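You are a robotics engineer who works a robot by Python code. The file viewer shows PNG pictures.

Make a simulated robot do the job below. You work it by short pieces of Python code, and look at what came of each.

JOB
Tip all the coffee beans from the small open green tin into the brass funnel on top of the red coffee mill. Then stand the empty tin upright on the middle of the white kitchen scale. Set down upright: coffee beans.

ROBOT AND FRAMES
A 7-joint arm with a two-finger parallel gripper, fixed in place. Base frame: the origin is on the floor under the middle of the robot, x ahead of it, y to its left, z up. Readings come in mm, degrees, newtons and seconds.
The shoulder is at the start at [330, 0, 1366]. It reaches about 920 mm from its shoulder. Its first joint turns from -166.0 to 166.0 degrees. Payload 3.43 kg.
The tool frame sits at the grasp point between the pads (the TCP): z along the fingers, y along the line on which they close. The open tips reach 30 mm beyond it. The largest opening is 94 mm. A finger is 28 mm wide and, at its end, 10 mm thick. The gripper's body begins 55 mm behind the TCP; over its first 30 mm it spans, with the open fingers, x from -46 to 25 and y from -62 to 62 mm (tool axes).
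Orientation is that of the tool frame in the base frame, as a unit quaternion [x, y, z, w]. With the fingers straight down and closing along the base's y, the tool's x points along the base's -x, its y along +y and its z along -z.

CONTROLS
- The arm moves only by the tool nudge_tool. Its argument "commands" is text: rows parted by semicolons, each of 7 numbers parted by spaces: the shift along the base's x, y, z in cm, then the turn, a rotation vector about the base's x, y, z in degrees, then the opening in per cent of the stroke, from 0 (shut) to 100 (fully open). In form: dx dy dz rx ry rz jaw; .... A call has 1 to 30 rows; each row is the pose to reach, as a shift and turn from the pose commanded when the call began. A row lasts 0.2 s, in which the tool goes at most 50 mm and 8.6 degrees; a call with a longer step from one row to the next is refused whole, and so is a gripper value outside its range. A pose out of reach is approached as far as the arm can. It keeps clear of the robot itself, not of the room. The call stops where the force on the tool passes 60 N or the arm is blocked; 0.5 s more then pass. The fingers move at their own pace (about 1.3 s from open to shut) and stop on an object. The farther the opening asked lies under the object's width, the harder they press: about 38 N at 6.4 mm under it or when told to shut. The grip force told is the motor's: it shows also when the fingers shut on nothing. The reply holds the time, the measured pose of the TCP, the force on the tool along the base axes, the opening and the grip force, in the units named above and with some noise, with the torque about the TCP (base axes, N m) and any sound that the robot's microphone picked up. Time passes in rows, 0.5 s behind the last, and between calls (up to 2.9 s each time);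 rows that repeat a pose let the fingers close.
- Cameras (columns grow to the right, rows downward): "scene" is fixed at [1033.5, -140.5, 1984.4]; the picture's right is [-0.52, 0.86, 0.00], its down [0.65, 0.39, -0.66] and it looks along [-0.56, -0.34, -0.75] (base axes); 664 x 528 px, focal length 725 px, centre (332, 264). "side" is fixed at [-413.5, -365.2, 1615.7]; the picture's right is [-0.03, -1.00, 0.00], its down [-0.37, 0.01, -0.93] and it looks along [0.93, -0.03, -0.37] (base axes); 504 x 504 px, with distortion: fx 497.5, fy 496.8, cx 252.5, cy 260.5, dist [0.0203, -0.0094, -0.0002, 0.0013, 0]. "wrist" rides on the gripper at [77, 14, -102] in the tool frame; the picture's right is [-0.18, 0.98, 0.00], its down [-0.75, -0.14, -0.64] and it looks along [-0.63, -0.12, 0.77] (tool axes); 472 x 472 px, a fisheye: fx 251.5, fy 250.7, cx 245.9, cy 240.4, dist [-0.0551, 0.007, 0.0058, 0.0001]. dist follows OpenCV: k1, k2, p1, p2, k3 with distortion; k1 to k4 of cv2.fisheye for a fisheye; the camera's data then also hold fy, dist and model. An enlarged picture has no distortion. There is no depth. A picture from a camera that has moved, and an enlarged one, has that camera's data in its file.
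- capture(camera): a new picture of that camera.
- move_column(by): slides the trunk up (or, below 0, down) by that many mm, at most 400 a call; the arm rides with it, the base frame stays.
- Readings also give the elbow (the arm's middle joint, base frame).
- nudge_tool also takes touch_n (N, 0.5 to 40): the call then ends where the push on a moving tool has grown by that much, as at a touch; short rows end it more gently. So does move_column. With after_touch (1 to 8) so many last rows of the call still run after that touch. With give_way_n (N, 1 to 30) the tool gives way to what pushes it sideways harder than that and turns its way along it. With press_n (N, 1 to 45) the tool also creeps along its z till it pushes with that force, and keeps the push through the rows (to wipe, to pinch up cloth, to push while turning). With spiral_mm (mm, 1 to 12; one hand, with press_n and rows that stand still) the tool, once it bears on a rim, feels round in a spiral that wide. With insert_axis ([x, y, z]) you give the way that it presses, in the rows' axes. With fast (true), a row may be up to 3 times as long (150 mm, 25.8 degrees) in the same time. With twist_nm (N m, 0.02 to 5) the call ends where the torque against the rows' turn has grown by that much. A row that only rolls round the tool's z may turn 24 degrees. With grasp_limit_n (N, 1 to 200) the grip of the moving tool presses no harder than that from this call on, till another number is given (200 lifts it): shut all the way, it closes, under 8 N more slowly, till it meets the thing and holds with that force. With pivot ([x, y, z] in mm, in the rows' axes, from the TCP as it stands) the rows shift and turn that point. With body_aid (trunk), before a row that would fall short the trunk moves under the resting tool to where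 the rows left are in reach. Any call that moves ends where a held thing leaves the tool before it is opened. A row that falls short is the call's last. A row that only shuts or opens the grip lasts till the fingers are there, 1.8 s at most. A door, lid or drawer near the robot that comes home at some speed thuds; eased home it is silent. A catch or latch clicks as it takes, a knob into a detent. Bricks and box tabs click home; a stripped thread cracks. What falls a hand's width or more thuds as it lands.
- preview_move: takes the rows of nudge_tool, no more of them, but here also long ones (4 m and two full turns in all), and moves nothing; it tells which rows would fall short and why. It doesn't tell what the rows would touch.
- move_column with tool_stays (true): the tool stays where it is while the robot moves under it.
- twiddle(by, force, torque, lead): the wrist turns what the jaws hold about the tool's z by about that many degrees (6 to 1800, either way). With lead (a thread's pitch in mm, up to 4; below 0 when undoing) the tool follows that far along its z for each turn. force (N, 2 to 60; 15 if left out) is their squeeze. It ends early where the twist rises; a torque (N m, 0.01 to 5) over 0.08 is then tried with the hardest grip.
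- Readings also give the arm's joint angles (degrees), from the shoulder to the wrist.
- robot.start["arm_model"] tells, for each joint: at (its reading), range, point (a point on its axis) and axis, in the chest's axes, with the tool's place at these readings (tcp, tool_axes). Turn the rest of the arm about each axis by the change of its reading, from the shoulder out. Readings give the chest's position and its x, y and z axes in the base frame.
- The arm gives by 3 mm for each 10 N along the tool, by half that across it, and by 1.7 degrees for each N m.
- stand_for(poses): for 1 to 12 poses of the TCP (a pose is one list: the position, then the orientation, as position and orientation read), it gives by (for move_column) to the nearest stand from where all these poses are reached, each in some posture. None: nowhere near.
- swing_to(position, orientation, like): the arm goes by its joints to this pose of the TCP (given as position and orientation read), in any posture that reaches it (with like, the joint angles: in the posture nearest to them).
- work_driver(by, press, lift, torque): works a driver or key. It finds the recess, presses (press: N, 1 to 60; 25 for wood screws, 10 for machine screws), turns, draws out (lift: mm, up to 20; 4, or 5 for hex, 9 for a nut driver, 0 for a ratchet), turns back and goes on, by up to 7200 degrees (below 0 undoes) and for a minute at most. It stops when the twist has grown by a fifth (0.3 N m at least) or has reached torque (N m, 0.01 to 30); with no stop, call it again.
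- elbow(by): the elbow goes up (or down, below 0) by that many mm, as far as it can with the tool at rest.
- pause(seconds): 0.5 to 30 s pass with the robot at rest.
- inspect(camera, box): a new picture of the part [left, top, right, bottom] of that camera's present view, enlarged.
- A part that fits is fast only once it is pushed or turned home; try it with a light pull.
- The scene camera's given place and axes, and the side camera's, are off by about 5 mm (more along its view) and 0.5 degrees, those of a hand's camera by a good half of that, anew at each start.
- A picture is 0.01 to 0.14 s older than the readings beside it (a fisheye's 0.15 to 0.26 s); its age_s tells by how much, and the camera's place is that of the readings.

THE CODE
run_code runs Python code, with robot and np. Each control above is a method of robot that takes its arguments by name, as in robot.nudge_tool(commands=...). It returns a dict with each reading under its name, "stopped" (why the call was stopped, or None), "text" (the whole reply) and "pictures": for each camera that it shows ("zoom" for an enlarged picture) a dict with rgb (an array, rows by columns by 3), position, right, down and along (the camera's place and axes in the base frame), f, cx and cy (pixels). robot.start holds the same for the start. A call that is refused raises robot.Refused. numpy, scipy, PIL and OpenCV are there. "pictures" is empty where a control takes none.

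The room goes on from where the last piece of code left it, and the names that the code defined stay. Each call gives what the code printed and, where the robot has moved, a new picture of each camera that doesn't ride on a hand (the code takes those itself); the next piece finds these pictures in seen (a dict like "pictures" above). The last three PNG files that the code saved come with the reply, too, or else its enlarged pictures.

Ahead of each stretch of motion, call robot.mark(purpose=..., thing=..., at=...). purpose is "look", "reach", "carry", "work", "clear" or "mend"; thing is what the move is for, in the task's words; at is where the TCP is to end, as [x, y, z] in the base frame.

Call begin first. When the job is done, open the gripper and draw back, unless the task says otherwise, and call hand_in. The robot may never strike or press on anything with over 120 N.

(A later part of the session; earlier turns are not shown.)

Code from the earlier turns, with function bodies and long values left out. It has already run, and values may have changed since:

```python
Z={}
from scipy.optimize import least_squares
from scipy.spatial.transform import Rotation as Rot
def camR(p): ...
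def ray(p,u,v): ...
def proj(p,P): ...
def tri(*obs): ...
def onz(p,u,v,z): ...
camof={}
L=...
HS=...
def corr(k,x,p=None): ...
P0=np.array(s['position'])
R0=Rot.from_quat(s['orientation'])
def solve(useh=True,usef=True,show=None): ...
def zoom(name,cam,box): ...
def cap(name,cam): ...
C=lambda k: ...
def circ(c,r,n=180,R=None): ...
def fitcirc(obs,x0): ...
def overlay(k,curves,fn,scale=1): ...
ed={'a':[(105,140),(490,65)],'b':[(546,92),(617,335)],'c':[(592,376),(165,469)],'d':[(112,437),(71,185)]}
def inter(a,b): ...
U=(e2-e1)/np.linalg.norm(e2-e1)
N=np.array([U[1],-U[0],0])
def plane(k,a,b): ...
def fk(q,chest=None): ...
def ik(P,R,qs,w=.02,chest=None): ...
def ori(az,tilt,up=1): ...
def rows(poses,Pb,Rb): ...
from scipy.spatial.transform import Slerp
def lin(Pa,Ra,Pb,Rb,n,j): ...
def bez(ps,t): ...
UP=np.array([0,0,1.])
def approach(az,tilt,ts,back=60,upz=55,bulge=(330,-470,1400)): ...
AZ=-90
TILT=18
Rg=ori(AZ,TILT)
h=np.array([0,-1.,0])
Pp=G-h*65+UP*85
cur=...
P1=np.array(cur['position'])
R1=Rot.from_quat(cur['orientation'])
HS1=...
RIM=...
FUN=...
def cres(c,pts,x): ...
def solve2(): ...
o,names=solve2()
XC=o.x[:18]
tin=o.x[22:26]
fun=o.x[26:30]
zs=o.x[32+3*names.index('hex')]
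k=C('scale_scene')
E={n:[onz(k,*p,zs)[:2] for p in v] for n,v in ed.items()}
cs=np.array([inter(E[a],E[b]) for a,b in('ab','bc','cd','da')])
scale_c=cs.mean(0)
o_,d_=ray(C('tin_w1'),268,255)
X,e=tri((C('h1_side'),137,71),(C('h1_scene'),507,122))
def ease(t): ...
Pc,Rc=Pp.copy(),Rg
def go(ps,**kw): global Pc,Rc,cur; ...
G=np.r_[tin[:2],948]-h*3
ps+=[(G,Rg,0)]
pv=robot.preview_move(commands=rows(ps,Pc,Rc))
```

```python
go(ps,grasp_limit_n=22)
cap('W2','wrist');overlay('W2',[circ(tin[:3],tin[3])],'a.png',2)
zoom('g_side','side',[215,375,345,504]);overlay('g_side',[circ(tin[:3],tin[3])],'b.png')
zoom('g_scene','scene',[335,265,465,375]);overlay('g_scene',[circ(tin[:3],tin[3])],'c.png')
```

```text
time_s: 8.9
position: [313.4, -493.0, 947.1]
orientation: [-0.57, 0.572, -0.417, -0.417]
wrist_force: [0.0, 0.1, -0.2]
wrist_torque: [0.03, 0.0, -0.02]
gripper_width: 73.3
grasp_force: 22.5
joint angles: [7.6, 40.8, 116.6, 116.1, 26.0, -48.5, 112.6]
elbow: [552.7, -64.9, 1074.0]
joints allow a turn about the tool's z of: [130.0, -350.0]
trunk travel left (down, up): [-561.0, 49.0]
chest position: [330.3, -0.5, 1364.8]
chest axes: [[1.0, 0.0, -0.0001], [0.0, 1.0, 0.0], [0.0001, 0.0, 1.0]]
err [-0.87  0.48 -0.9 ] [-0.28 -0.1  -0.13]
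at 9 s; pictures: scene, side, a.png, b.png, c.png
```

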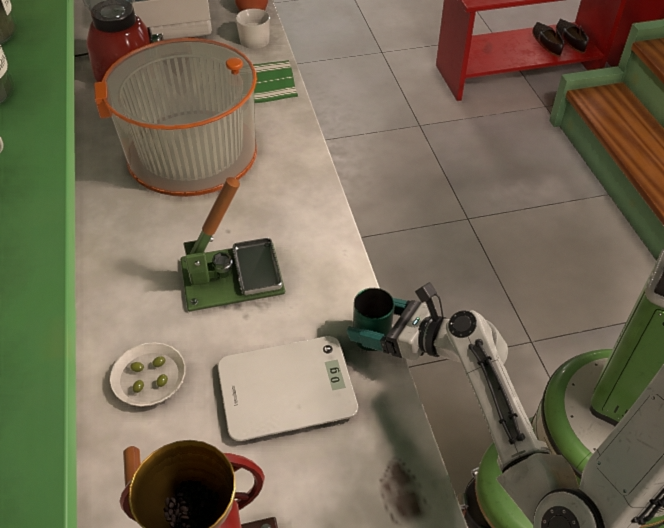

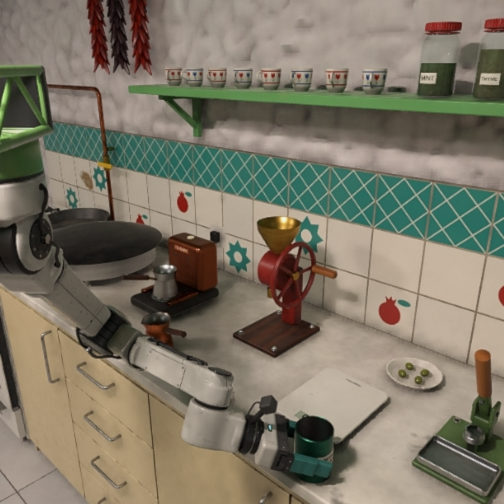

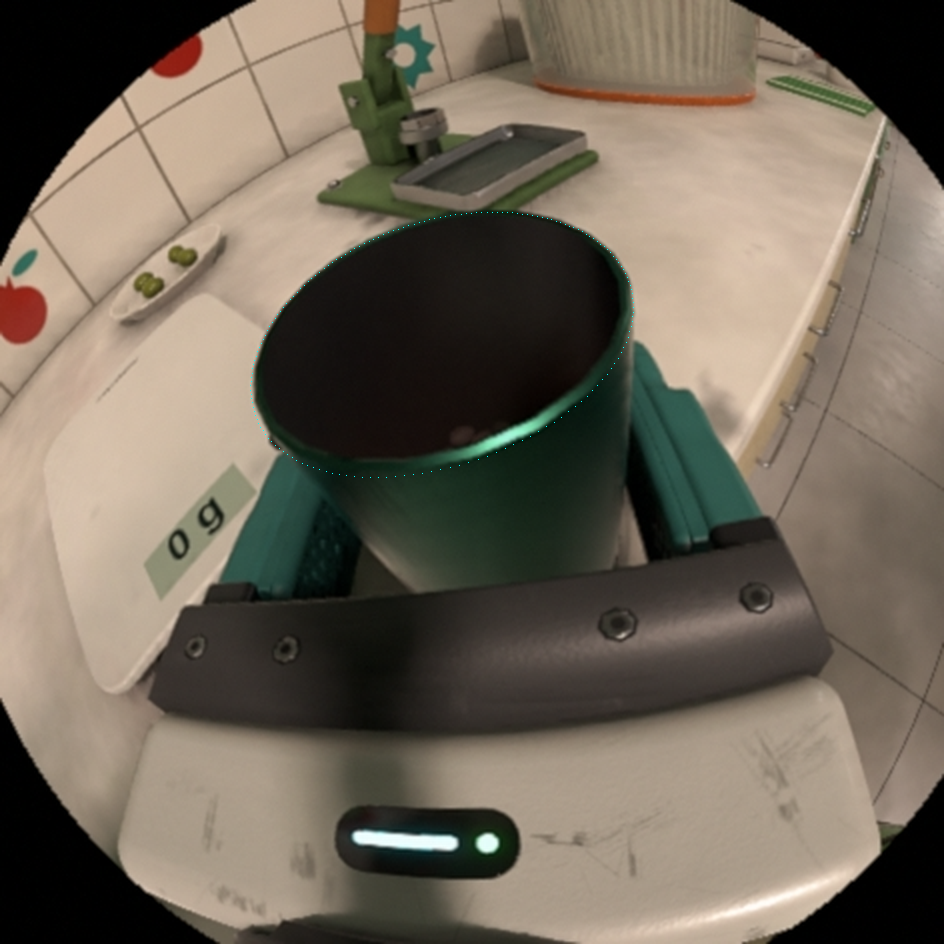

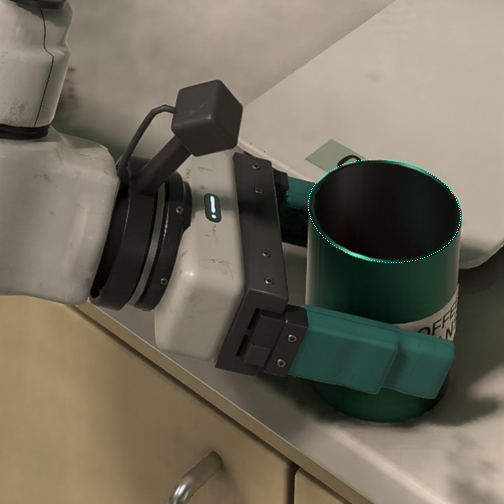

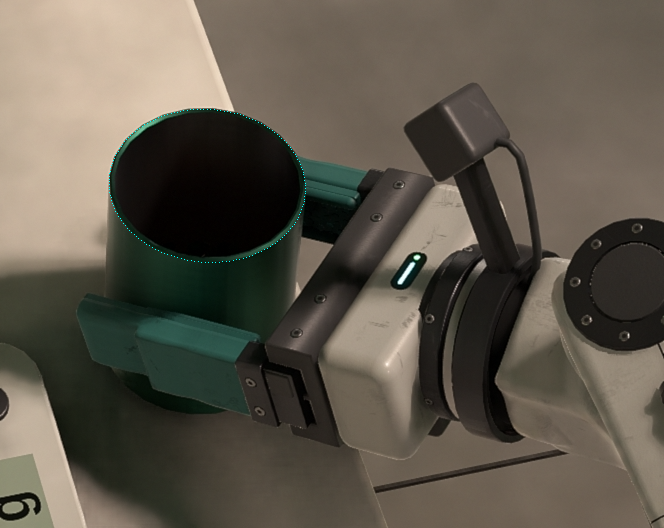

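```python
Pm=np.array(cur['position']);Rm=Rot.from_quat(cur['orientation'])
top_t=Rg.inv().apply(tin[:3]-Pm);top_t[1]=0;ax_t=Rg.inv().apply(UP);TH=94.5;TR=35.8
print(top_t,ax_t)
def boxpts(lo,hi,st=4):
    g=[np.linspace(a,b,max(2,int((b-a)/st)+1)) for a,b in zip(lo,hi)]
    P=np.stack(np.meshgrid(*g),-1).reshape(-1,3)
    return P[np.any((P==lo)|(P==hi),axis=1)]
e1t=np.array([0,1.,0]);e2t=np.cross(ax_t,e1t);aa=np.linspace(0,2*np.pi,48,endpoint=False)
ring=np.outer(np.cos(aa),e1t)+np.outer(np.sin(aa),e2t)
rng=np.random.default_rng(0);sp=rng.normal(size=(500,3));sp/=np.linalg.norm(sp,axis=1)[:,None]
parts={'tin':np.concatenate([top_t-ax_t*d+TR*ring for d in np.linspace(0,TH,25)]),
'fing':np.concatenate([boxpts([-14,36,0],[14,48,32]),boxpts([-14,-48,0],[14,-36,32]),boxpts([-17,36,-70],[17,53,5]),boxpts([-17,-53,-70],[17,-36,5])]),
'body':np.concatenate([boxpts([-26,-50,-78],[26,50,-55]),boxpts([-34,-54,-112],[34,54,-75]),boxpts([-58,-20,-112],[-24,20,-56]),boxpts([-48,-48,-260],[48,48,-112],8)]),
'cam':np.array([85,15.5,-113])+24*sp}
from scipy.spatial import cKDTree
F=fun[:3];hub=np.array([772.6,-510.2,1102.8])+U*8
a2=np.linspace(0,2*np.pi,150)
mill=[circ(F-UP*d,r,150) for d,r in zip(np.linspace(0,85,30),np.interp(np.linspace(0,85,30),[0,15,85],[58,56,20]))]
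mill+=[hub+U*u+r*(np.outer(np.cos(a2),N)+np.outer(np.sin(a2),UP)) for u in(-8,0,8) for r in(90,60,30)]
mill+=[hub+U*u+52*(np.outer(np.cos(a2),N)+np.outer(np.sin(a2),UP)) for u in range(15,100,8)]
tree=cKDTree(np.concatenate(mill))
def clear(P,R):return {n:int(tree.query(P+R.apply(p))[0].min()) for n,p in parts.items()}
from scipy.interpolate import PchipInterpolator as PI
uf=PI([0,30,55,75,90,110,125,145],[-50,-40,-30,-23,-21,-20,-20,-20])
zf=PI([0,30,55,75,90,110,125,145],[75,64,52,38,28,16,10,7])
bf=PI([0,40,90,145],[-12,-6,6,14])
AZP=np.degrees(np.arctan2(N[1],N[0]))
def pour(th,du=0,dz=0):
    Rt=Rot.from_rotvec(-N*np.radians(th));R=Rt*ori(AZP+float(bf(th)),TILT)
    lip=F+U*(uf(th)+du)+UP*(zf(th)+dz);c=lip-TR*Rt.apply(U)
    return c-R.apply(top_t),R
q=np.array(cur['joint angles'],float)
def carry(t,th1=55):
    Pe,Re=pour(th1)
    P=bez([G,G+UP*170,Pe-N*130-U*110+UP*15,Pe],t)
    az=AZ+(AZP+float(bf(th1))-AZ)*ease(np.clip((t-.05)/.95,0,1));th=th1*ease(np.clip((t-.45)/.8,0,1))/ease(.55/.8)
    return P,Rot.from_rotvec(-N*np.radians(th))*ori(az,TILT)
cps=[carry(ease(t))+(0,) for t in np.arange(1,27)/26]
pp,rp=G,Rg
for P,R,_ in cps:
    q,e=ik(P,R,q);print(P.round(),round(np.linalg.norm(P-pp)),round(np.degrees((R*rp.inv()).magnitude()),1),q.round(),clear(P,R));pp,rp=P,R
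for th in range(60,146,5):
    P,R=pour(th);q,e=ik(P,R,q);print(th,P.round(),R.apply([0,0,1]),q.round(),fk(q)[2][3].round(),clear(P,R))
print(robot.preview_move(commands=rows(cps[1::2]+[pour(t)+(0,) for t in (65,75,85,95,105,115,125,135,145,120,90,60,30,0)],Pc,Rc))['text'])
overlay('mill_side',mill[::3],'a.png')
```

```text
[ 48.66   0.   -12.15] [ 0.95  0.   -0.31]
[ 314. -493.  950.] 2 0.0 [  8.  41. 116. 117.  25. -49. 113.] {'tin': 372, 'fing': 355, 'body': 350, 'cam': 388}
[ 314. -494.  957.] 6 0.0 [  8.  41. 116. 118.  24. -50. 114.] {'tin': 370, 'fing': 354, 'body': 349, 'cam': 388}
[ 315. -494.  967.] 10 0.0 [  8.  42. 115. 119.  23. -51. 114.] {'tin': 368, 'fing': 351, 'body': 346, 'cam': 386}
[ 317. -494.  981.] 14 0.0 [  9.  43. 114. 121.  21. -52. 115.] {'tin': 363, 'fing': 346, 'body': 342, 'cam': 384}
[ 321. -494.  997.] 17 0.3 [  9.  45. 112. 123.  18. -54. 117.] {'tin': 357, 'fing': 339, 'body': 336, 'cam': 380}
[ 328. -495. 1017.] 21 0.7 [  9.  46. 110. 125.  16. -56. 118.] {'tin': 349, 'fing': 331, 'body': 329, 'cam': 375}
[ 338. -495. 1039.] 24 1.2 [  9.  47. 108. 127.  13. -58. 119.] {'tin': 338, 'fing': 320, 'body': 319, 'cam': 369}
[ 351. -496. 1063.] 27 1.7 [  9.  49. 105. 129.  10. -61. 120.] {'tin': 325, 'fing': 307, 'body': 308, 'cam': 361}
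[ 368. -498. 1087.] 30 2.3 [  9.  50. 101. 131.   6. -65. 121.] {'tin': 309, 'fing': 291, 'body': 295, 'cam': 352}
[ 388. -499. 1113.] 33 2.8 [  9.  52.  97. 133.   3. -68. 122.] {'tin': 288, 'fing': 271, 'body': 279, 'cam': 341}
[ 413. -501. 1138.] 35 3.3 [ 10.  54.  92. 134.  -0. -71. 122.] {'tin': 265, 'fing': 248, 'body': 261, 'cam': 330}
[ 440. -503. 1163.] 37 3.6 [ 10.  56.  88. 134.  -3. -75. 123.] {'tin': 239, 'fing': 224, 'body': 241, 'cam': 317}
[ 469. -506. 1186.] 38 3.9 [  9.  57.  84. 133.  -6. -77. 123.] {'tin': 213, 'fing': 200, 'body': 221, 'cam': 303}
[ 500. -508. 1207.] 38 4.7 [  8.  58.  80. 132.  -8. -77. 121.] {'tin': 188, 'fing': 176, 'body': 201, 'cam': 287}
[ 532. -510. 1226.] 37 5.7 [  7.  58.  76. 130.  -9. -76. 120.] {'tin': 164, 'fing': 153, 'body': 181, 'cam': 265}
[ 565. -513. 1243.] 36 6.5 [  6.  57.  72. 128. -10. -74. 117.] {'tin': 143, 'fing': 131, 'body': 161, 'cam': 239}
[ 596. -515. 1257.] 34 6.9 [  6.  57.  68. 125. -12. -72. 114.] {'tin': 125, 'fing': 111, 'body': 142, 'cam': 214}
[ 626. -518. 1267.] 32 6.9 [  5.  56.  65. 122. -14. -69. 112.] {'tin': 107, 'fing': 89, 'body': 123, 'cam': 191}
[ 653. -520. 1275.] 29 6.6 [  5.  55.  62. 118. -16. -66. 109.] {'tin': 85, 'fing': 68, 'body': 100, 'cam': 171}
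[ 678. -522. 1281.] 25 6.0 [  5.  54.  59. 115. -18. -62. 107.] {'tin': 67, 'fing': 50, 'body': 80, 'cam': 153}
[ 700. -524. 1284.] 22 5.2 [  5.  54.  57. 112. -20. -59. 105.] {'tin': 53, 'fing': 36, 'body': 63, 'cam': 139}
[ 718. -525. 1286.] 18 4.3 [  5.  53.  55. 109. -22. -56. 104.] {'tin': 42, 'fing': 25, 'body': 49, 'cam': 127}
[ 732. -526. 1286.] 14 3.4 [  5.  53.  54. 106. -23. -53. 104.] {'tin': 35, 'fing': 18, 'body': 38, 'cam': 119}
[ 743. -527. 1286.] 11 2.4 [  5.  53.  53. 104. -24. -51. 103.] {'tin': 30, 'fing': 13, 'body': 30, 'cam': 112}
[ 749. -528. 1285.] 6 1.5 [  5.  53.  53. 103. -25. -49. 103.] {'tin': 27, 'fing': 10, 'body': 25, 'cam': 108}
[ 751. -528. 1285.] 2 0.5 [  5.  53.  53. 102. -26. -49. 103.] {'tin': 26, 'fing': 9, 'body': 23, 'cam': 107}
60 [ 753. -526. 1287.] [ 0.48 -0.87 -0.14] [  5.  51.  51. 102. -26. -49. 100.] [ 631.  -57. 1152.] {'tin': 27, 'fing': 10, 'body': 24, 'cam': 103}
65 [ 755. -524. 1289.] [ 0.48 -0.87 -0.13] [  6.  50.  49. 102. -27. -49.  97.] [ 626.  -60. 1147.] {'tin': 27, 'fing': 10, 'body': 24, 'cam': 98}
70 [ 757. -522. 1291.] [ 0.48 -0.87 -0.13] [  7.  49.  47. 102. -27. -49.  94.] [ 622.  -62. 1142.] {'tin': 27, 'fing': 10, 'body': 23, 'cam': 93}
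75 [ 759. -520. 1292.] [ 0.47 -0.87 -0.12] [  7.  48.  45. 102. -28. -49.  91.] [ 618.  -63. 1137.] {'tin': 27, 'fing': 10, 'body': 23, 'cam': 88}
80 [ 761. -518. 1294.] [ 0.47 -0.88 -0.12] [  8.  47.  44. 102. -29. -49.  89.] [ 615.  -65. 1133.] {'tin': 27, 'fing': 10, 'body': 22, 'cam': 82}
85 [ 763. -516. 1295.] [ 0.46 -0.88 -0.11] [  8.  46.  42. 102. -31. -48.  86.] [ 611.  -66. 1129.] {'tin': 27, 'fing': 10, 'body': 20, 'cam': 77}
90 [ 766. -513. 1297.] [ 0.45 -0.89 -0.1 ] [  9.  45.  41. 101. -32. -48.  83.] [ 607.  -67. 1125.] {'tin': 28, 'fing': 10, 'body': 19, 'cam': 71}
95 [ 768. -511. 1298.] [ 0.45 -0.89 -0.09] [  9.  44.  39. 101. -34. -47.  81.] [ 604.  -67. 1121.] {'tin': 27, 'fing': 10, 'body': 17, 'cam': 64}
100 [ 771. -508. 1299.] [ 0.44 -0.9  -0.07] [  9.  44.  38. 100. -36. -46.  79.] [ 600.  -68. 1117.] {'tin': 27, 'fing': 10, 'body': 16, 'cam': 58}
105 [ 774. -505. 1299.] [ 0.43 -0.9  -0.06] [ 10.  43.  36. 100. -37. -45.  77.] [ 596.  -68. 1113.] {'tin': 27, 'fing': 10, 'body': 15, 'cam': 52}
110 [ 777. -502. 1300.] [ 0.42 -0.9  -0.04] [ 10.  42.  35.  99. -39. -44.  75.] [ 593.  -68. 1109.] {'tin': 28, 'fing': 11, 'body': 14, 'cam': 46}
115 [ 781. -498. 1300.] [ 0.42 -0.91 -0.02] [ 10.  41.  34.  98. -42. -42.  73.] [ 589.  -68. 1106.] {'tin': 28, 'fing': 12, 'body': 13, 'cam': 41}
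120 [ 784. -495. 1301.] [ 0.41 -0.91 -0.  ] [ 10.  40.  33.  98. -44. -41.  71.] [ 585.  -68. 1102.] {'tin': 29, 'fing': 14, 'body': 13, 'cam': 37}
125 [ 788. -491. 1301.] [ 0.4  -0.91  0.02] [ 11.  39.  32.  97. -46. -40.  69.] [ 582.  -68. 1098.] {'tin': 30, 'fing': 15, 'body': 13, 'cam': 33}
130 [ 791. -488. 1302.] [ 0.4  -0.92  0.04] [ 11.  39.  31.  96. -49. -38.  68.] [ 578.  -68. 1095.] {'tin': 31, 'fing': 16, 'body': 13, 'cam': 30}
135 [ 795. -484. 1302.] [ 0.4  -0.92  0.07] [ 11.  38.  30.  95. -51. -37.  66.] [ 575.  -68. 1092.] {'tin': 32, 'fing': 18, 'body': 13, 'cam': 29}
140 [ 799. -480. 1302.] [ 0.4  -0.91  0.09] [ 11.  37.  29.  95. -54. -35.  65.] [ 571.  -68. 1088.] {'tin': 32, 'fing': 19, 'body': 13, 'cam': 27}
145 [ 803. -476. 1302.] [ 0.4  -0.91  0.12] [ 12.  36.  28.  94. -57. -33.  64.] [ 567.  -68. 1085.] {'tin': 31, 'fing': 20, 'body': 14, 'cam': 27}
every row is in reach
at 9 s; pictures: scene, side, a.png
```

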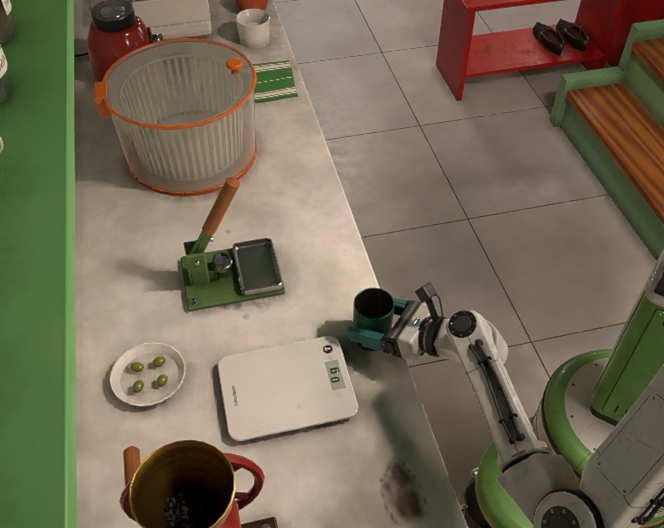

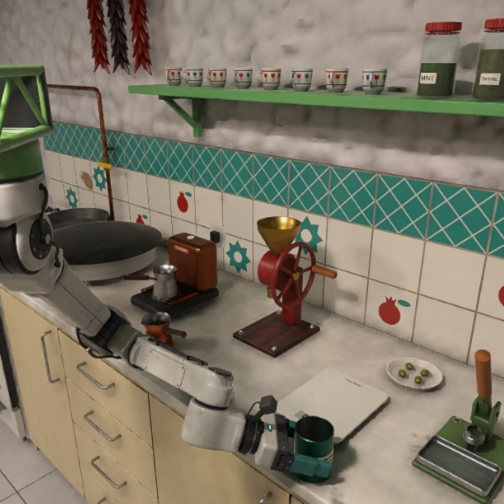

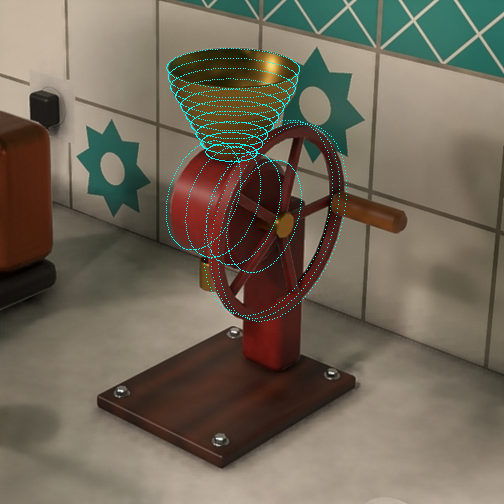

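```python
robot.mark(purpose='carry',thing='green tin of coffee beans to the brass funnel',at=[float(v) for v in cps[-1][0]])
go(cps)
def tinrings():
    P=np.array(cur['position']);R=Rot.from_quat(cur['orientation']);a=np.linspace(0,2*np.pi,120);rg=np.outer(np.cos(a),e1t)+np.outer(np.sin(a),e2t)
    return [P+R.apply(top_t+TR*rg),P+R.apply(top_t-ax_t*TH+TR*rg)]
def gam(k,g=.55):Z[k]['rgb0']=Z[k].get('rgb0',Z[k]['rgb']);Z[k]['rgb']=(255*(Z[k]['rgb0']/255.)**g).astype('uint8')
def look(n):
    cv=tinrings()[:1]+[circ(F,fun[3],90)]
    cap('W%s'%n,'wrist');gam('W%s'%n,.7);overlay('W%s'%n,cv,'a.png',2)
    zoom('p%s_side'%n,'side',[225,150,355,280]);overlay('p%s_side'%n,cv,'b.png')
    zoom('p%s_scene'%n,'scene',[70,330,320,528]);gam('p%s_scene'%n);overlay('p%s_scene'%n,cv,'c.png')
look(3)
```

```text
time_s: 14.5
position: [751.9, -527.5, 1284.5]
orientation: [0.756, -0.034, 0.341, 0.558]
wrist_force: [0.6, -0.5, -0.8]
wrist_torque: [-0.01, -0.01, 0.01]
gripper_width: 73.2
grasp_force: 21.5
joint angles: [4.8, 52.2, 52.3, 102.4, -25.8, -49.0, 103.4]
elbow: [632.8, -53.9, 1155.9]
joints allow a turn about the tool's z of: [170.0, -360.0]
trunk travel left (down, up): [-561.0, 49.0]
chest position: [330.4, -0.5, 1365.2]
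chest axes: [[1.0, 0.0, -0.0003], [0.0, 1.0, 0.0001], [0.0003, -0.0001, 1.0]]
err [ 0.59  0.22 -0.5 ] [0.06 0.31 0.01]
at 15 s; pictures: scene, side, a.png, b.png, c.png
```

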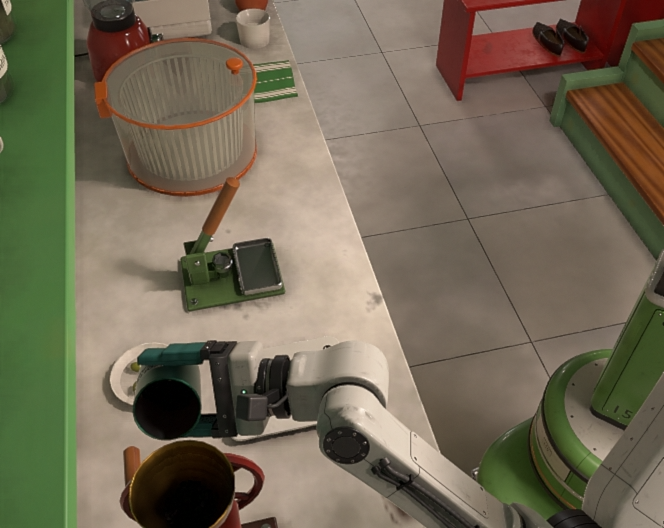

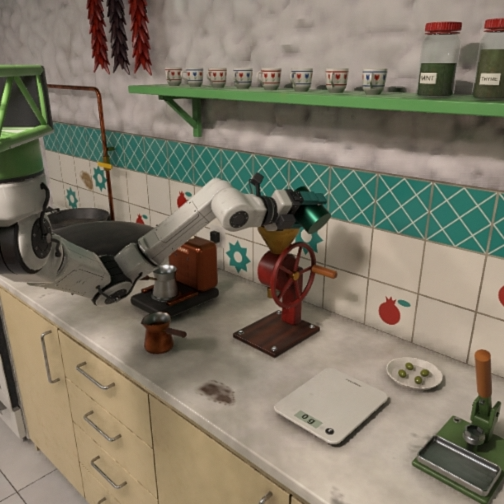

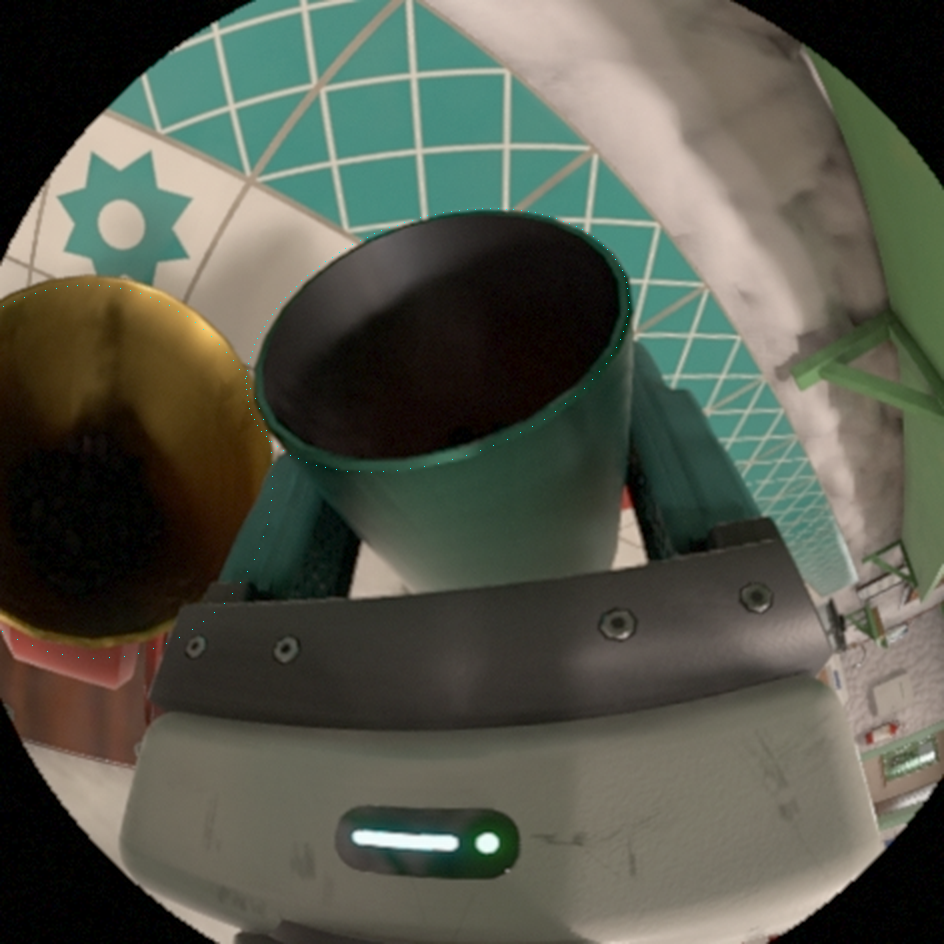

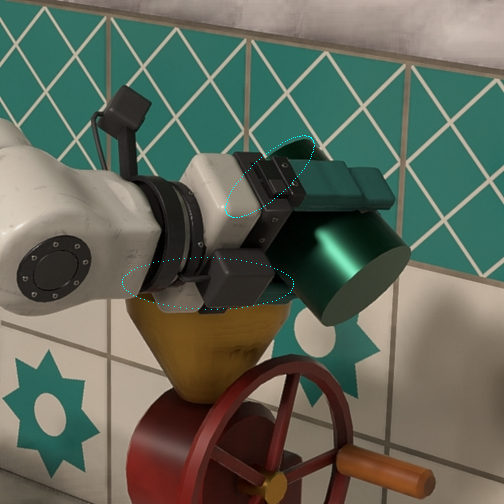

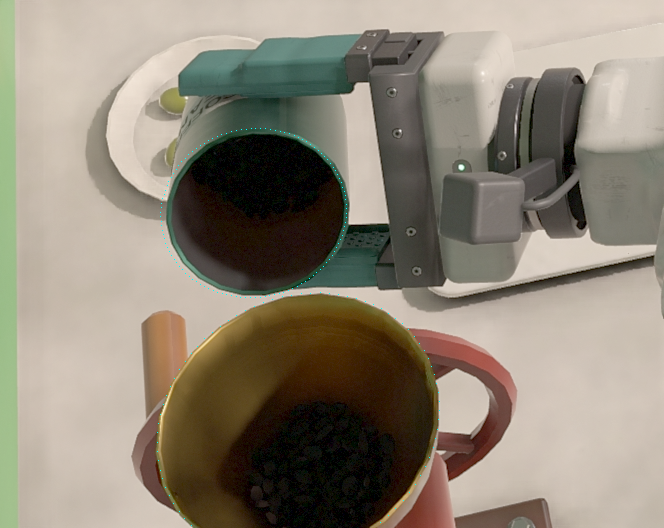

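```python
zoom('fun_w3','wrist',[0,125,200,335])
overlay('fun_w3',[circ(F,fun[3],90)],'a.png',2)
zoom('in_scene3','scene',[120,360,215,448]);gam('in_scene3',.4);overlay('in_scene3',[],'b.png')
FUN['W3']=[(a/2-.25,b/2-.25) for a,b in[(5,297),(50,279),(100,275),(150,284),(200,315),(240,360),(272,455),(165,632),(100,646),(50,640),(5,622)]]
o,names=solve2()
print(o.x[26:29]-F,(o.x[26:29]-F)@N,(o.x[26:29]-F)@U)
x=least_squares(lambda x:cres(C('W3'),FUN['W3'],np.r_[x,fun[3]]),F);print('wrist only',x.x-F,(x.x-F)@N,(x.x-F)@U,x.fun)
```

```text
cost 36.68170414928061 217
[[ 0.09 -8.46  1.73 -0.19  0.79  0.27]
 [-4.2  -0.05  3.42  0.16 -0.04  0.04]
 [-1.87  3.19  4.26 -0.04 -0.13  0.31]] [ 39.56  21.66 -65.45  25.05]
tin [ 314.24 -496.09  996.74   35.7 ] [0.28 0.75 1.03 0.14] fun [ 820.34 -465.73 1234.21   57.36] [0.59 0.83 1.   0.2 ]
oA [ 598.58 -809.43  916.62] [1.01 1.36 1.34]
oB [ 569.74 -783.64  917.32] [0.98 1.31 1.33]
oC [ 597.24 -754.46  916.58] [0.98 1.28 1.33]
oD [ 627.26 -781.07  916.97] [1.01 1.32 1.34]
pscrew [ 429.32 -817.69  916.73] [0.9  1.34 1.35]
phandle [ 315.42 -781.99 1146.56] [0.84 1.06 1.08]
ms1 [ 715.44 -452.24  920.59] [0.71 0.89 1.26]
ms2 [ 802.8  -364.24  920.61] [1.51 1.18 1.32]
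ms3 [ 830.9  -567.29  920.6 ] [1.58 1.34 1.32]
mcorner [ 693.83 -451.02  914.07] [0.71 0.94 1.41]
tare [ 394.28 -541.95  922.2 ] [0.52 0.93 1.25]
d1 [ 420.52 -532.67  920.7 ] [0.7  0.96 1.16]
d2 [ 403.39 -515.74  920.67] [0.7  0.95 1.16]
d3 [ 445.56 -474.04  920.63] [0.63 0.86 1.14]
d4 [ 462.73 -490.05  920.68] [0.63 0.88 1.14]
hex [ 557.26 -627.23  920.59] [0.71 1.06 1.14]
[ 2.13 -0.42  1.7 ] 1.8120792090416522 1.2023233210256419
wrist only [ 2.46 -0.7   2.31] 2.2355589323233165 1.2339751006495923 [-0.82 -0.07  0.22  1.24  0.08 -0.41 -0.5   0.22  0.11 -0.06  0.02]
at 15 s; pictures: a.png, b.png
```

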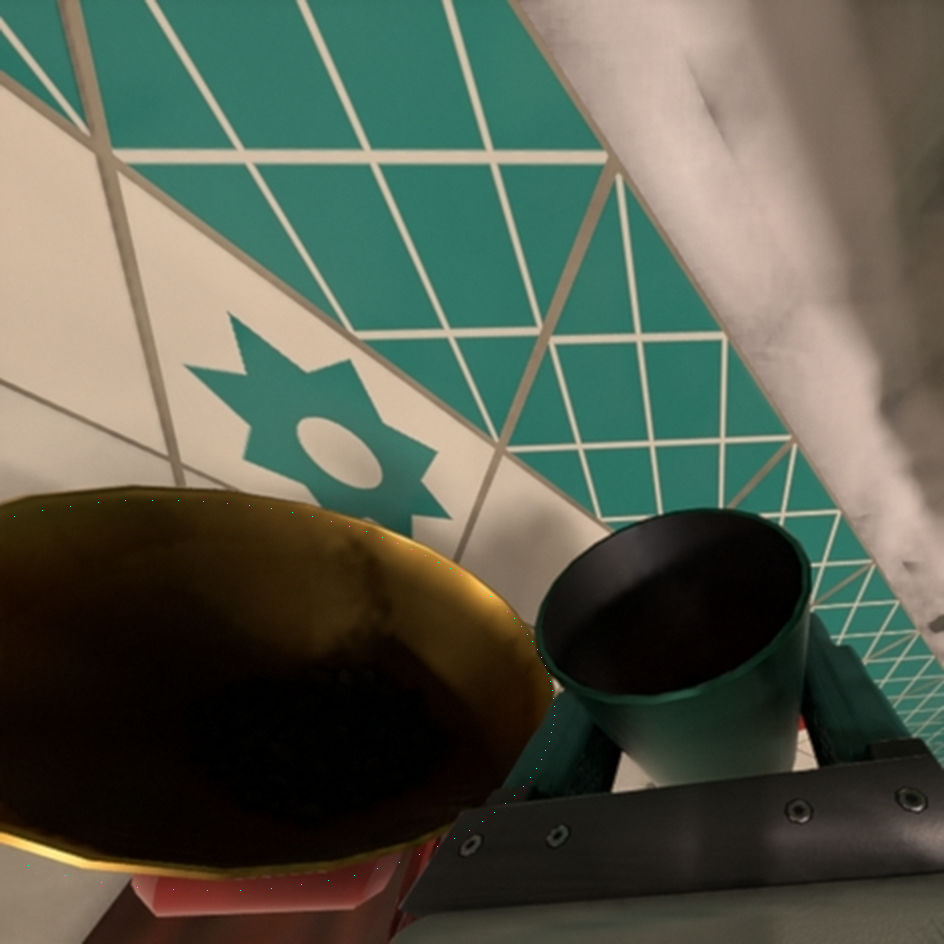

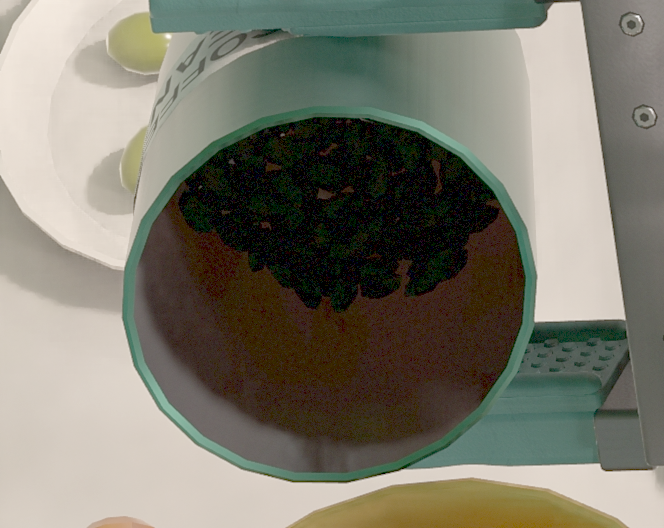

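```python
XC=o.x[:18];dF=o.x[26:29]-F;fun=o.x[26:30].copy();F=fun[:3].copy();tree=cKDTree(np.concatenate(mill)+dF)
zs=o.x[32+3*names.index('hex')]
ths=np.r_[58,63,68,72.5,76.5,80,np.linspace(82.5,116,24)]
ps=[pour(t)+(0,) for t in ths]
print(min(min(clear(P,R).values()) for P,R,_ in ps))
robot.mark(purpose='work',thing='tip the coffee beans into the brass funnel',at=[float(v) for v in pour(145)[0]])
go(ps)
look(4)
```

```text
9
time_s: 21.1
position: [783.2, -498.7, 1302.6]
orientation: [0.64, 0.317, -0.019, 0.699]
wrist_force: [0.4, 0.0, -1.1]
wrist_torque: [0.0, 0.04, 0.02]
gripper_width: 73.2
grasp_force: 21.4
joint angles: [10.4, 41.2, 33.5, 98.1, -41.7, -42.5, 72.2]
elbow: [590.9, -69.8, 1107.4]
joints allow a turn about the tool's z of: [250.0, -360.0]
trunk travel left (down, up): [-561.0, 49.0]
chest position: [330.4, -0.5, 1365.3]
chest axes: [[1.0, 0.0, -0.0002], [0.0, 1.0, 0.0001], [0.0002, -0.0001, 1.0]]
err [-0.17 -0.62  0.53] [0.12 0.13 0.26]
at 22 s; pictures: scene, side, a.png, b.png, c.png
```

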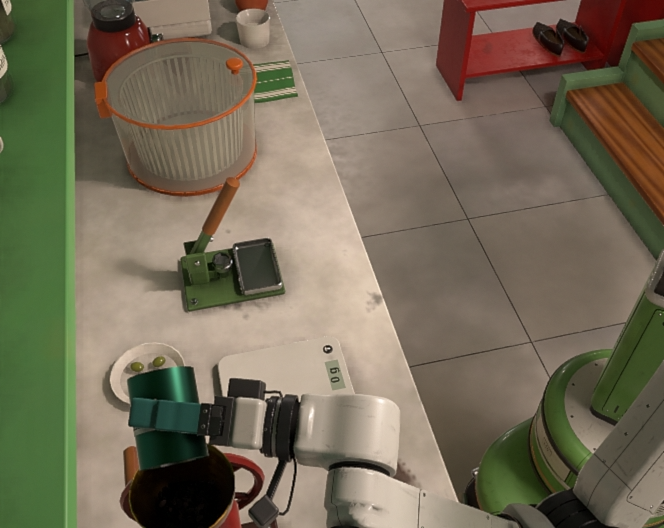

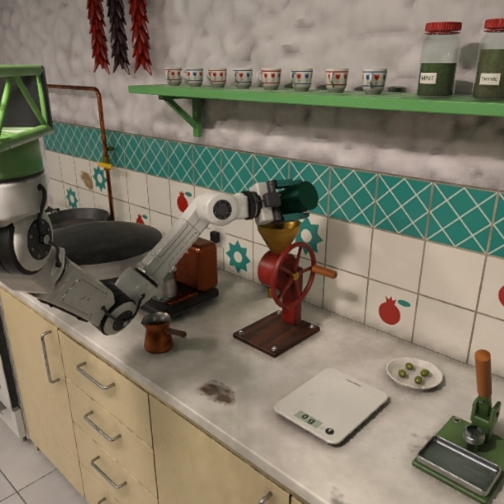

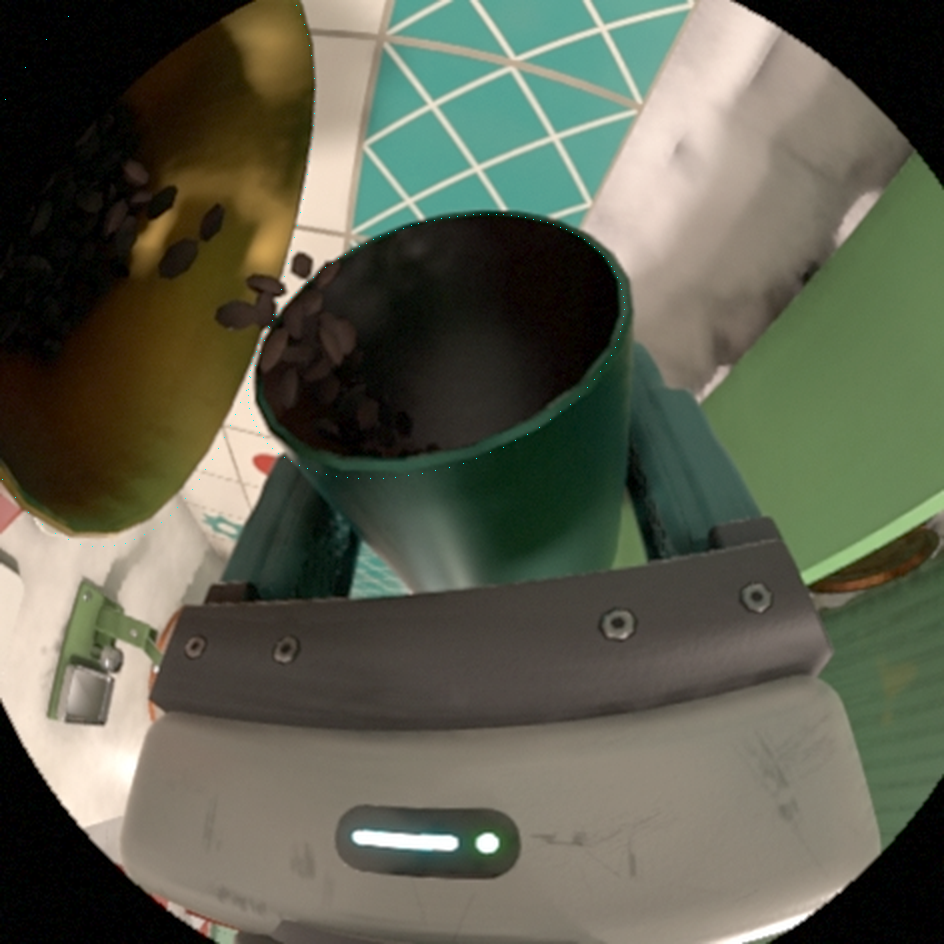

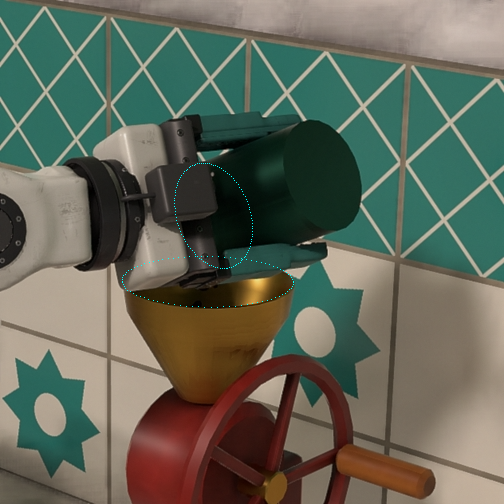

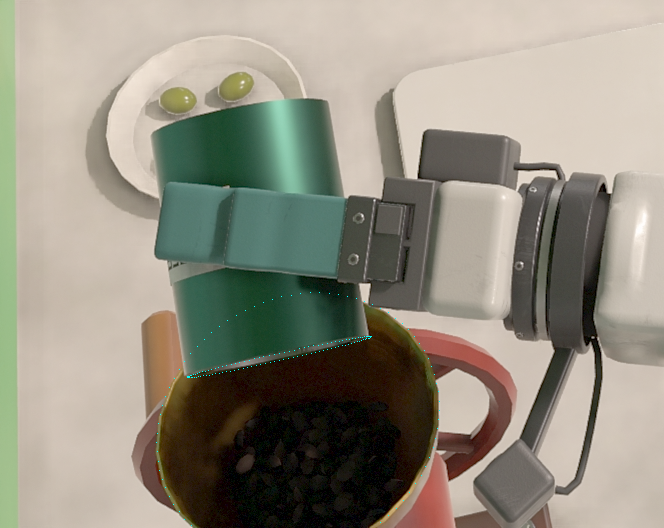

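```python
ths=[117.3,118.8,120.3,122,124,126.5,129.5,132.5,135.5,138.5,141,142]
go([pour(t)+(0,) for t in ths])
look(5)
```

```text
time_s: 25.3
position: [803.9, -479.2, 1303.2]
orientation: [0.526, 0.415, -0.189, 0.718]
wrist_force: [-1.0, 0.1, -1.0]
wrist_torque: [0.01, -0.02, 0.01]
gripper_width: 73.2
grasp_force: 21.9
joint angles: [11.6, 37.0, 28.7, 93.9, -55.6, -34.2, 64.9]
elbow: [571.4, -68.7, 1092.4]
joints allow a turn about the tool's z of: [290.0, -350.0]
trunk travel left (down, up): [-561.0, 49.0]
chest position: [330.4, -0.5, 1365.3]
chest axes: [[1.0, 0.0, -0.0002], [0.0, 1.0, 0.0001], [0.0002, -0.0001, 1.0]]
err [ 1.43 -0.29 -0.1 ] [0.13 0.05 0.03]
at 25 s; pictures: scene, side, a.png, b.png, c.png
```

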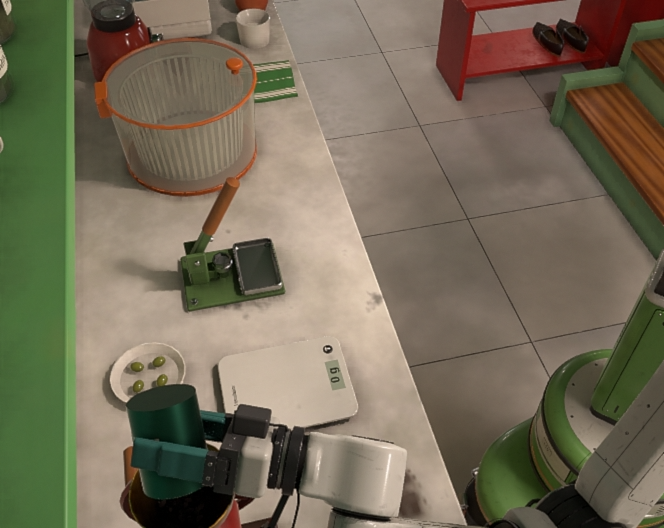

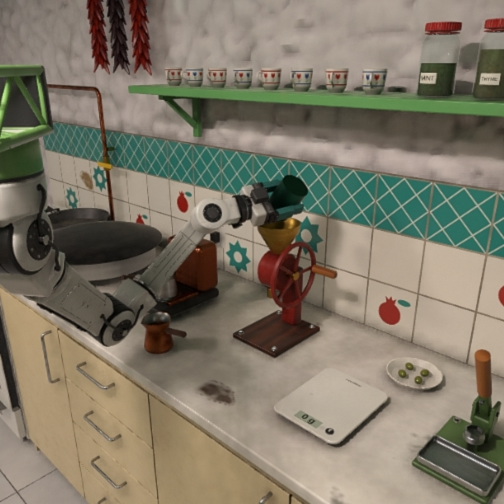

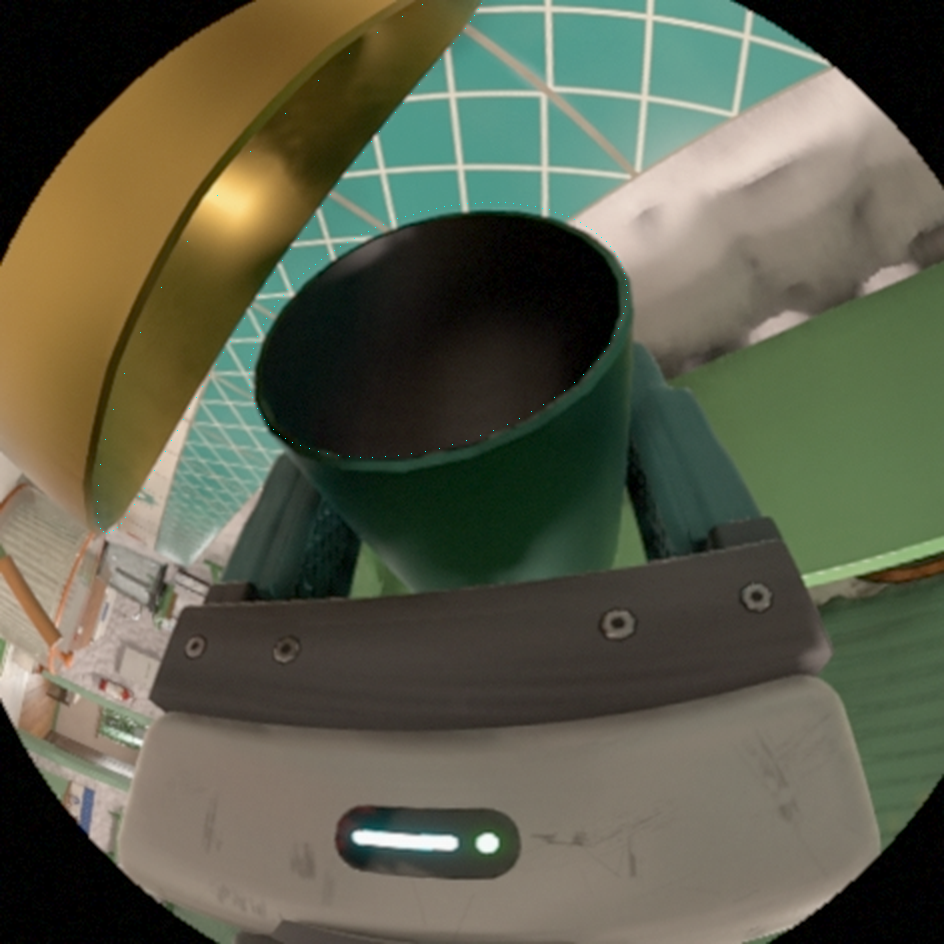

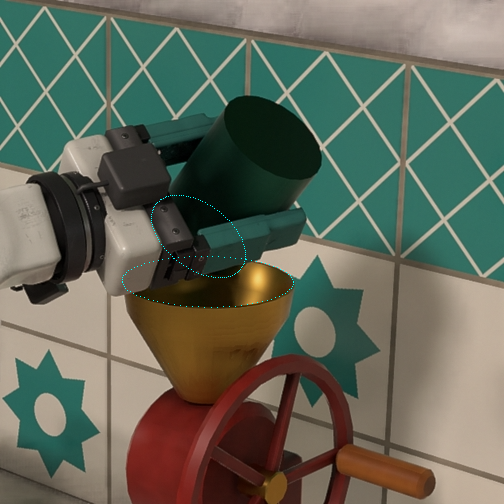

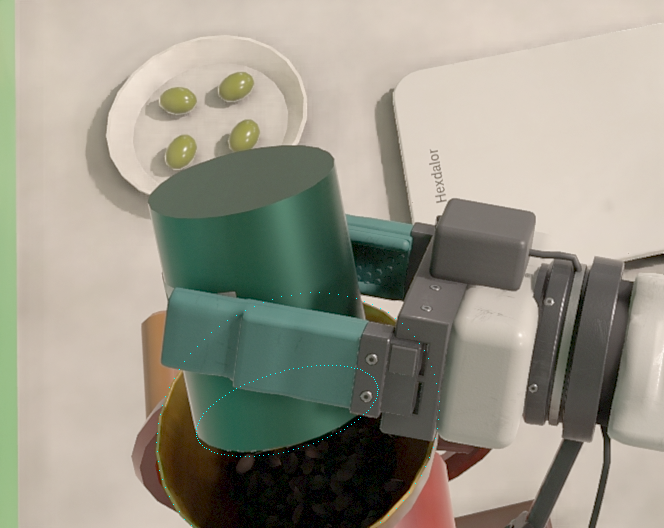

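```python
k=C('scale_scene');E={n:[onz(k,*p,zs)[:2] for p in v] for n,v in ed.items()}
cs=np.array([inter(E[a],E[b]) for a,b in('ab','bc','cd','da')]);scale_c=cs.mean(0);print('scale',scale_c,zs)
AZS=-75;Rs=ori(AZS,TILT)
S=np.r_[scale_c,zs+TH]-Rs.apply(top_t);print('place TCP',S)
away=-N*0.62-U*0.78
def back(t):
    th=142+(36-142)*t;P,R=pour(th)
    return P+UP*(16*np.sin(np.pi*min(t*.9,1)))+away*75*t**3,R
v=np.r_[.35,.7,np.ones(12),.7,.35];ts=np.cumsum(v)/v.sum()
psA=[back(t)+(0,) for t in ts]
PA,RA=psA[-1][:2]
Sp=S+UP*10;sl=Slerp([0,1],Rot.concatenate([RA,Rs]))
psB=[(bez([PA,PA+away*110-UP*15,Sp+UP*140,Sp],ease(t)),sl(ease(min(t/.7,1))),0) for t in np.arange(1,19)/18]
q=np.array(cur['joint angles'],float);pp,rp=Pc,Rc
for P,R,_ in psA+psB:
    q,e=ik(P,R,q);print(P.round(),round(np.linalg.norm(P-pp)),round(np.degrees((R*rp.inv()).magnitude()),1),q.round(),fk(q)[2][3].round(),clear(P,R));pp,rp=P,R
d=C('scene0')['position']-PA;print('view angle',np.degrees(np.arccos(d@RA.apply(ax_t)/np.linalg.norm(d))))
print(robot.preview_move(commands=rows((psA+psB)[1::2],Pc,Rc))['text'])
print('cezve',tri((C('side0'),157,318),(C('W0'),305,240)))
```

```text
scale [ 494.39 -563.05] 920.5898125906575
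place TCP [ 493.48 -559.69  965.05]
[ 800. -481. 1304.] 3 2.6 [ 11.  38.  29.  94. -54. -35.  65.] [ 573.  -68. 1091.] {'tin': 33, 'fing': 20, 'body': 14, 'cam': 28}
[ 796. -485. 1307.] 6 5.3 [ 11.  39.  30.  95. -51. -37.  66.] [ 578.  -69. 1096.] {'tin': 34, 'fing': 21, 'body': 16, 'cam': 30}
[ 791. -491. 1309.] 9 7.6 [ 11.  40.  31.  97. -47. -40.  68.] [ 585.  -69. 1102.] {'tin': 35, 'fing': 22, 'body': 19, 'cam': 35}
[ 785. -496. 1311.] 8 7.6 [ 11.  42.  33.  98. -43. -42.  70.] [ 592.  -70. 1109.] {'tin': 36, 'fing': 23, 'body': 22, 'cam': 44}
[ 779. -501. 1313.] 8 7.6 [ 10.  43.  34.  99. -40. -45.  73.] [ 598.  -71. 1116.] {'tin': 38, 'fing': 23, 'body': 25, 'cam': 54}
[ 772. -506. 1314.] 8 7.6 [ 10.  45.  36. 100. -37. -47.  75.] [ 604.  -71. 1123.] {'tin': 40, 'fing': 24, 'body': 29, 'cam': 65}
[ 765. -511. 1315.] 8 7.6 [ 10.  46.  38. 101. -34. -49.  78.] [ 610.  -71. 1129.] {'tin': 42, 'fing': 25, 'body': 33, 'cam': 77}
[ 758. -515. 1314.] 9 7.6 [  9.  47.  41. 103. -31. -50.  82.] [ 615.  -71. 1135.] {'tin': 43, 'fing': 26, 'body': 36, 'cam': 88}
[ 750. -519. 1312.] 9 7.7 [  9.  49.  43. 104. -29. -52.  85.] [ 619.  -71. 1141.] {'tin': 45, 'fing': 28, 'body': 40, 'cam': 97}
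[ 741. -523. 1309.] 10 7.7 [  8.  50.  46. 105. -26. -53.  89.] [ 623.  -69. 1146.] {'tin': 47, 'fing': 29, 'body': 43, 'cam': 107}
[ 731. -527. 1306.] 12 7.8 [  8.  51.  48. 106. -24. -53.  92.] [ 627.  -68. 1151.] {'tin': 49, 'fing': 32, 'body': 48, 'cam': 115}
[ 719. -531. 1301.] 13 7.8 [  7.  52.  51. 108. -22. -54.  96.] [ 631.  -67. 1156.] {'tin': 54, 'fing': 36, 'body': 54, 'cam': 123}
[ 706. -534. 1295.] 14 7.8 [  6.  53.  54. 109. -20. -56. 100.] [ 636.  -66. 1162.] {'tin': 58, 'fing': 41, 'body': 60, 'cam': 131}
[ 692. -537. 1289.] 16 7.7 [  6.  55.  57. 110. -19. -57. 103.] [ 640.  -66. 1169.] {'tin': 65, 'fing': 48, 'body': 69, 'cam': 141}
[ 682. -539. 1284.] 12 5.4 [  6.  56.  60. 111. -18. -59. 106.] [ 643.  -67. 1174.] {'tin': 72, 'fing': 54, 'body': 76, 'cam': 148}
[ 676. -540. 1281.] 6 2.7 [  6.  57.  61. 112. -17. -60. 107.] [ 645.  -68. 1177.] {'tin': 75, 'fing': 58, 'body': 80, 'cam': 152}
[ 673. -540. 1280.] 3 0.8 [  6.  57.  61. 112. -17. -60. 107.] [ 645.  -68. 1178.] {'tin': 78, 'fing': 60, 'body': 82, 'cam': 154}
[ 665. -541. 1279.] 8 2.1 [  6.  57.  62. 113. -17. -60. 108.] [ 646.  -68. 1180.] {'tin': 84, 'fing': 67, 'body': 88, 'cam': 159}
[ 653. -543. 1275.] 13 3.2 [  6.  58.  63. 114. -18. -60. 110.] [ 648.  -68. 1182.] {'tin': 94, 'fing': 77, 'body': 97, 'cam': 166}
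[ 637. -545. 1269.] 17 4.1 [  6.  58.  65. 115. -18. -60. 111.] [ 649.  -68. 1185.] {'tin': 106, 'fing': 90, 'body': 108, 'cam': 175}
[ 619. -547. 1259.] 21 4.7 [  6.  59.  68. 116. -17. -60. 114.] [ 650.  -69. 1186.] {'tin': 120, 'fing': 105, 'body': 120, 'cam': 185}
[ 599. -549. 1244.] 24 5.0 [  6.  59.  71. 117. -16. -60. 116.] [ 650.  -70. 1187.] {'tin': 134, 'fing': 117, 'body': 127, 'cam': 195}
[ 580. -551. 1225.] 27 5.1 [  6.  59.  74. 118. -15. -59. 118.] [ 649.  -72. 1186.] {'tin': 145, 'fing': 127, 'body': 134, 'cam': 206}
[ 561. -553. 1202.] 30 4.9 [  6.  59.  78. 118. -13. -59. 120.] [ 646.  -73. 1182.] {'tin': 156, 'fing': 136, 'body': 142, 'cam': 218}
[ 544. -555. 1175.] 32 4.5 [  7.  58.  81. 118. -11. -58. 121.] [ 642.  -75. 1176.] {'tin': 167, 'fing': 146, 'body': 150, 'cam': 223}
[ 529. -556. 1145.] 33 3.8 [  7.  57.  85. 117.  -8. -56. 123.] [ 637.  -76. 1167.] {'tin': 178, 'fing': 155, 'body': 157, 'cam': 225}
[ 517. -557. 1114.] 33 2.8 [  7.  56.  88. 116.  -5. -55. 123.] [ 629.  -76. 1156.] {'tin': 188, 'fing': 163, 'body': 164, 'cam': 227}
[ 508. -558. 1084.] 32 1.6 [  7.  53.  91. 114.  -1. -53. 123.] [ 620.  -75. 1143.] {'tin': 196, 'fing': 172, 'body': 171, 'cam': 229}
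[ 501. -559. 1054.] 30 0.3 [  7.  50.  94. 112.   3. -50. 123.] [ 608.  -72. 1128.] {'tin': 202, 'fing': 178, 'body': 177, 'cam': 230}
[ 497. -559. 1028.] 26 0.0 [  7.  48.  95. 110.   7. -48. 122.] [ 597.  -69. 1114.] {'tin': 207, 'fing': 184, 'body': 182, 'cam': 230}
[ 495. -560. 1006.] 22 0.0 [  6.  46.  97. 108.  10. -46. 121.] [ 588.  -67. 1104.] {'tin': 210, 'fing': 190, 'body': 186, 'cam': 231}
[ 494. -560.  989.] 17 0.0 [  6.  44.  97. 106.  12. -44. 120.] [ 581.  -65. 1097.] {'tin': 213, 'fing': 194, 'body': 190, 'cam': 232}
[ 494. -560.  979.] 11 0.0 [  6.  43.  98. 105.  13. -43. 119.] [ 576.  -64. 1093.] {'tin': 215, 'fing': 197, 'body': 192, 'cam': 232}
[ 493. -560.  975.] 4 0.0 [  6.  43.  98. 104.  14. -43. 119.] [ 575.  -63. 1091.] {'tin': 216, 'fing': 198, 'body': 193, 'cam': 232}
view angle 1.6797387447485168
every row is in reach
cezve (array([ 750.77, -144.97,  996.72]), [1.0, 1.0])
at 25 s; pictures: scene, side
```

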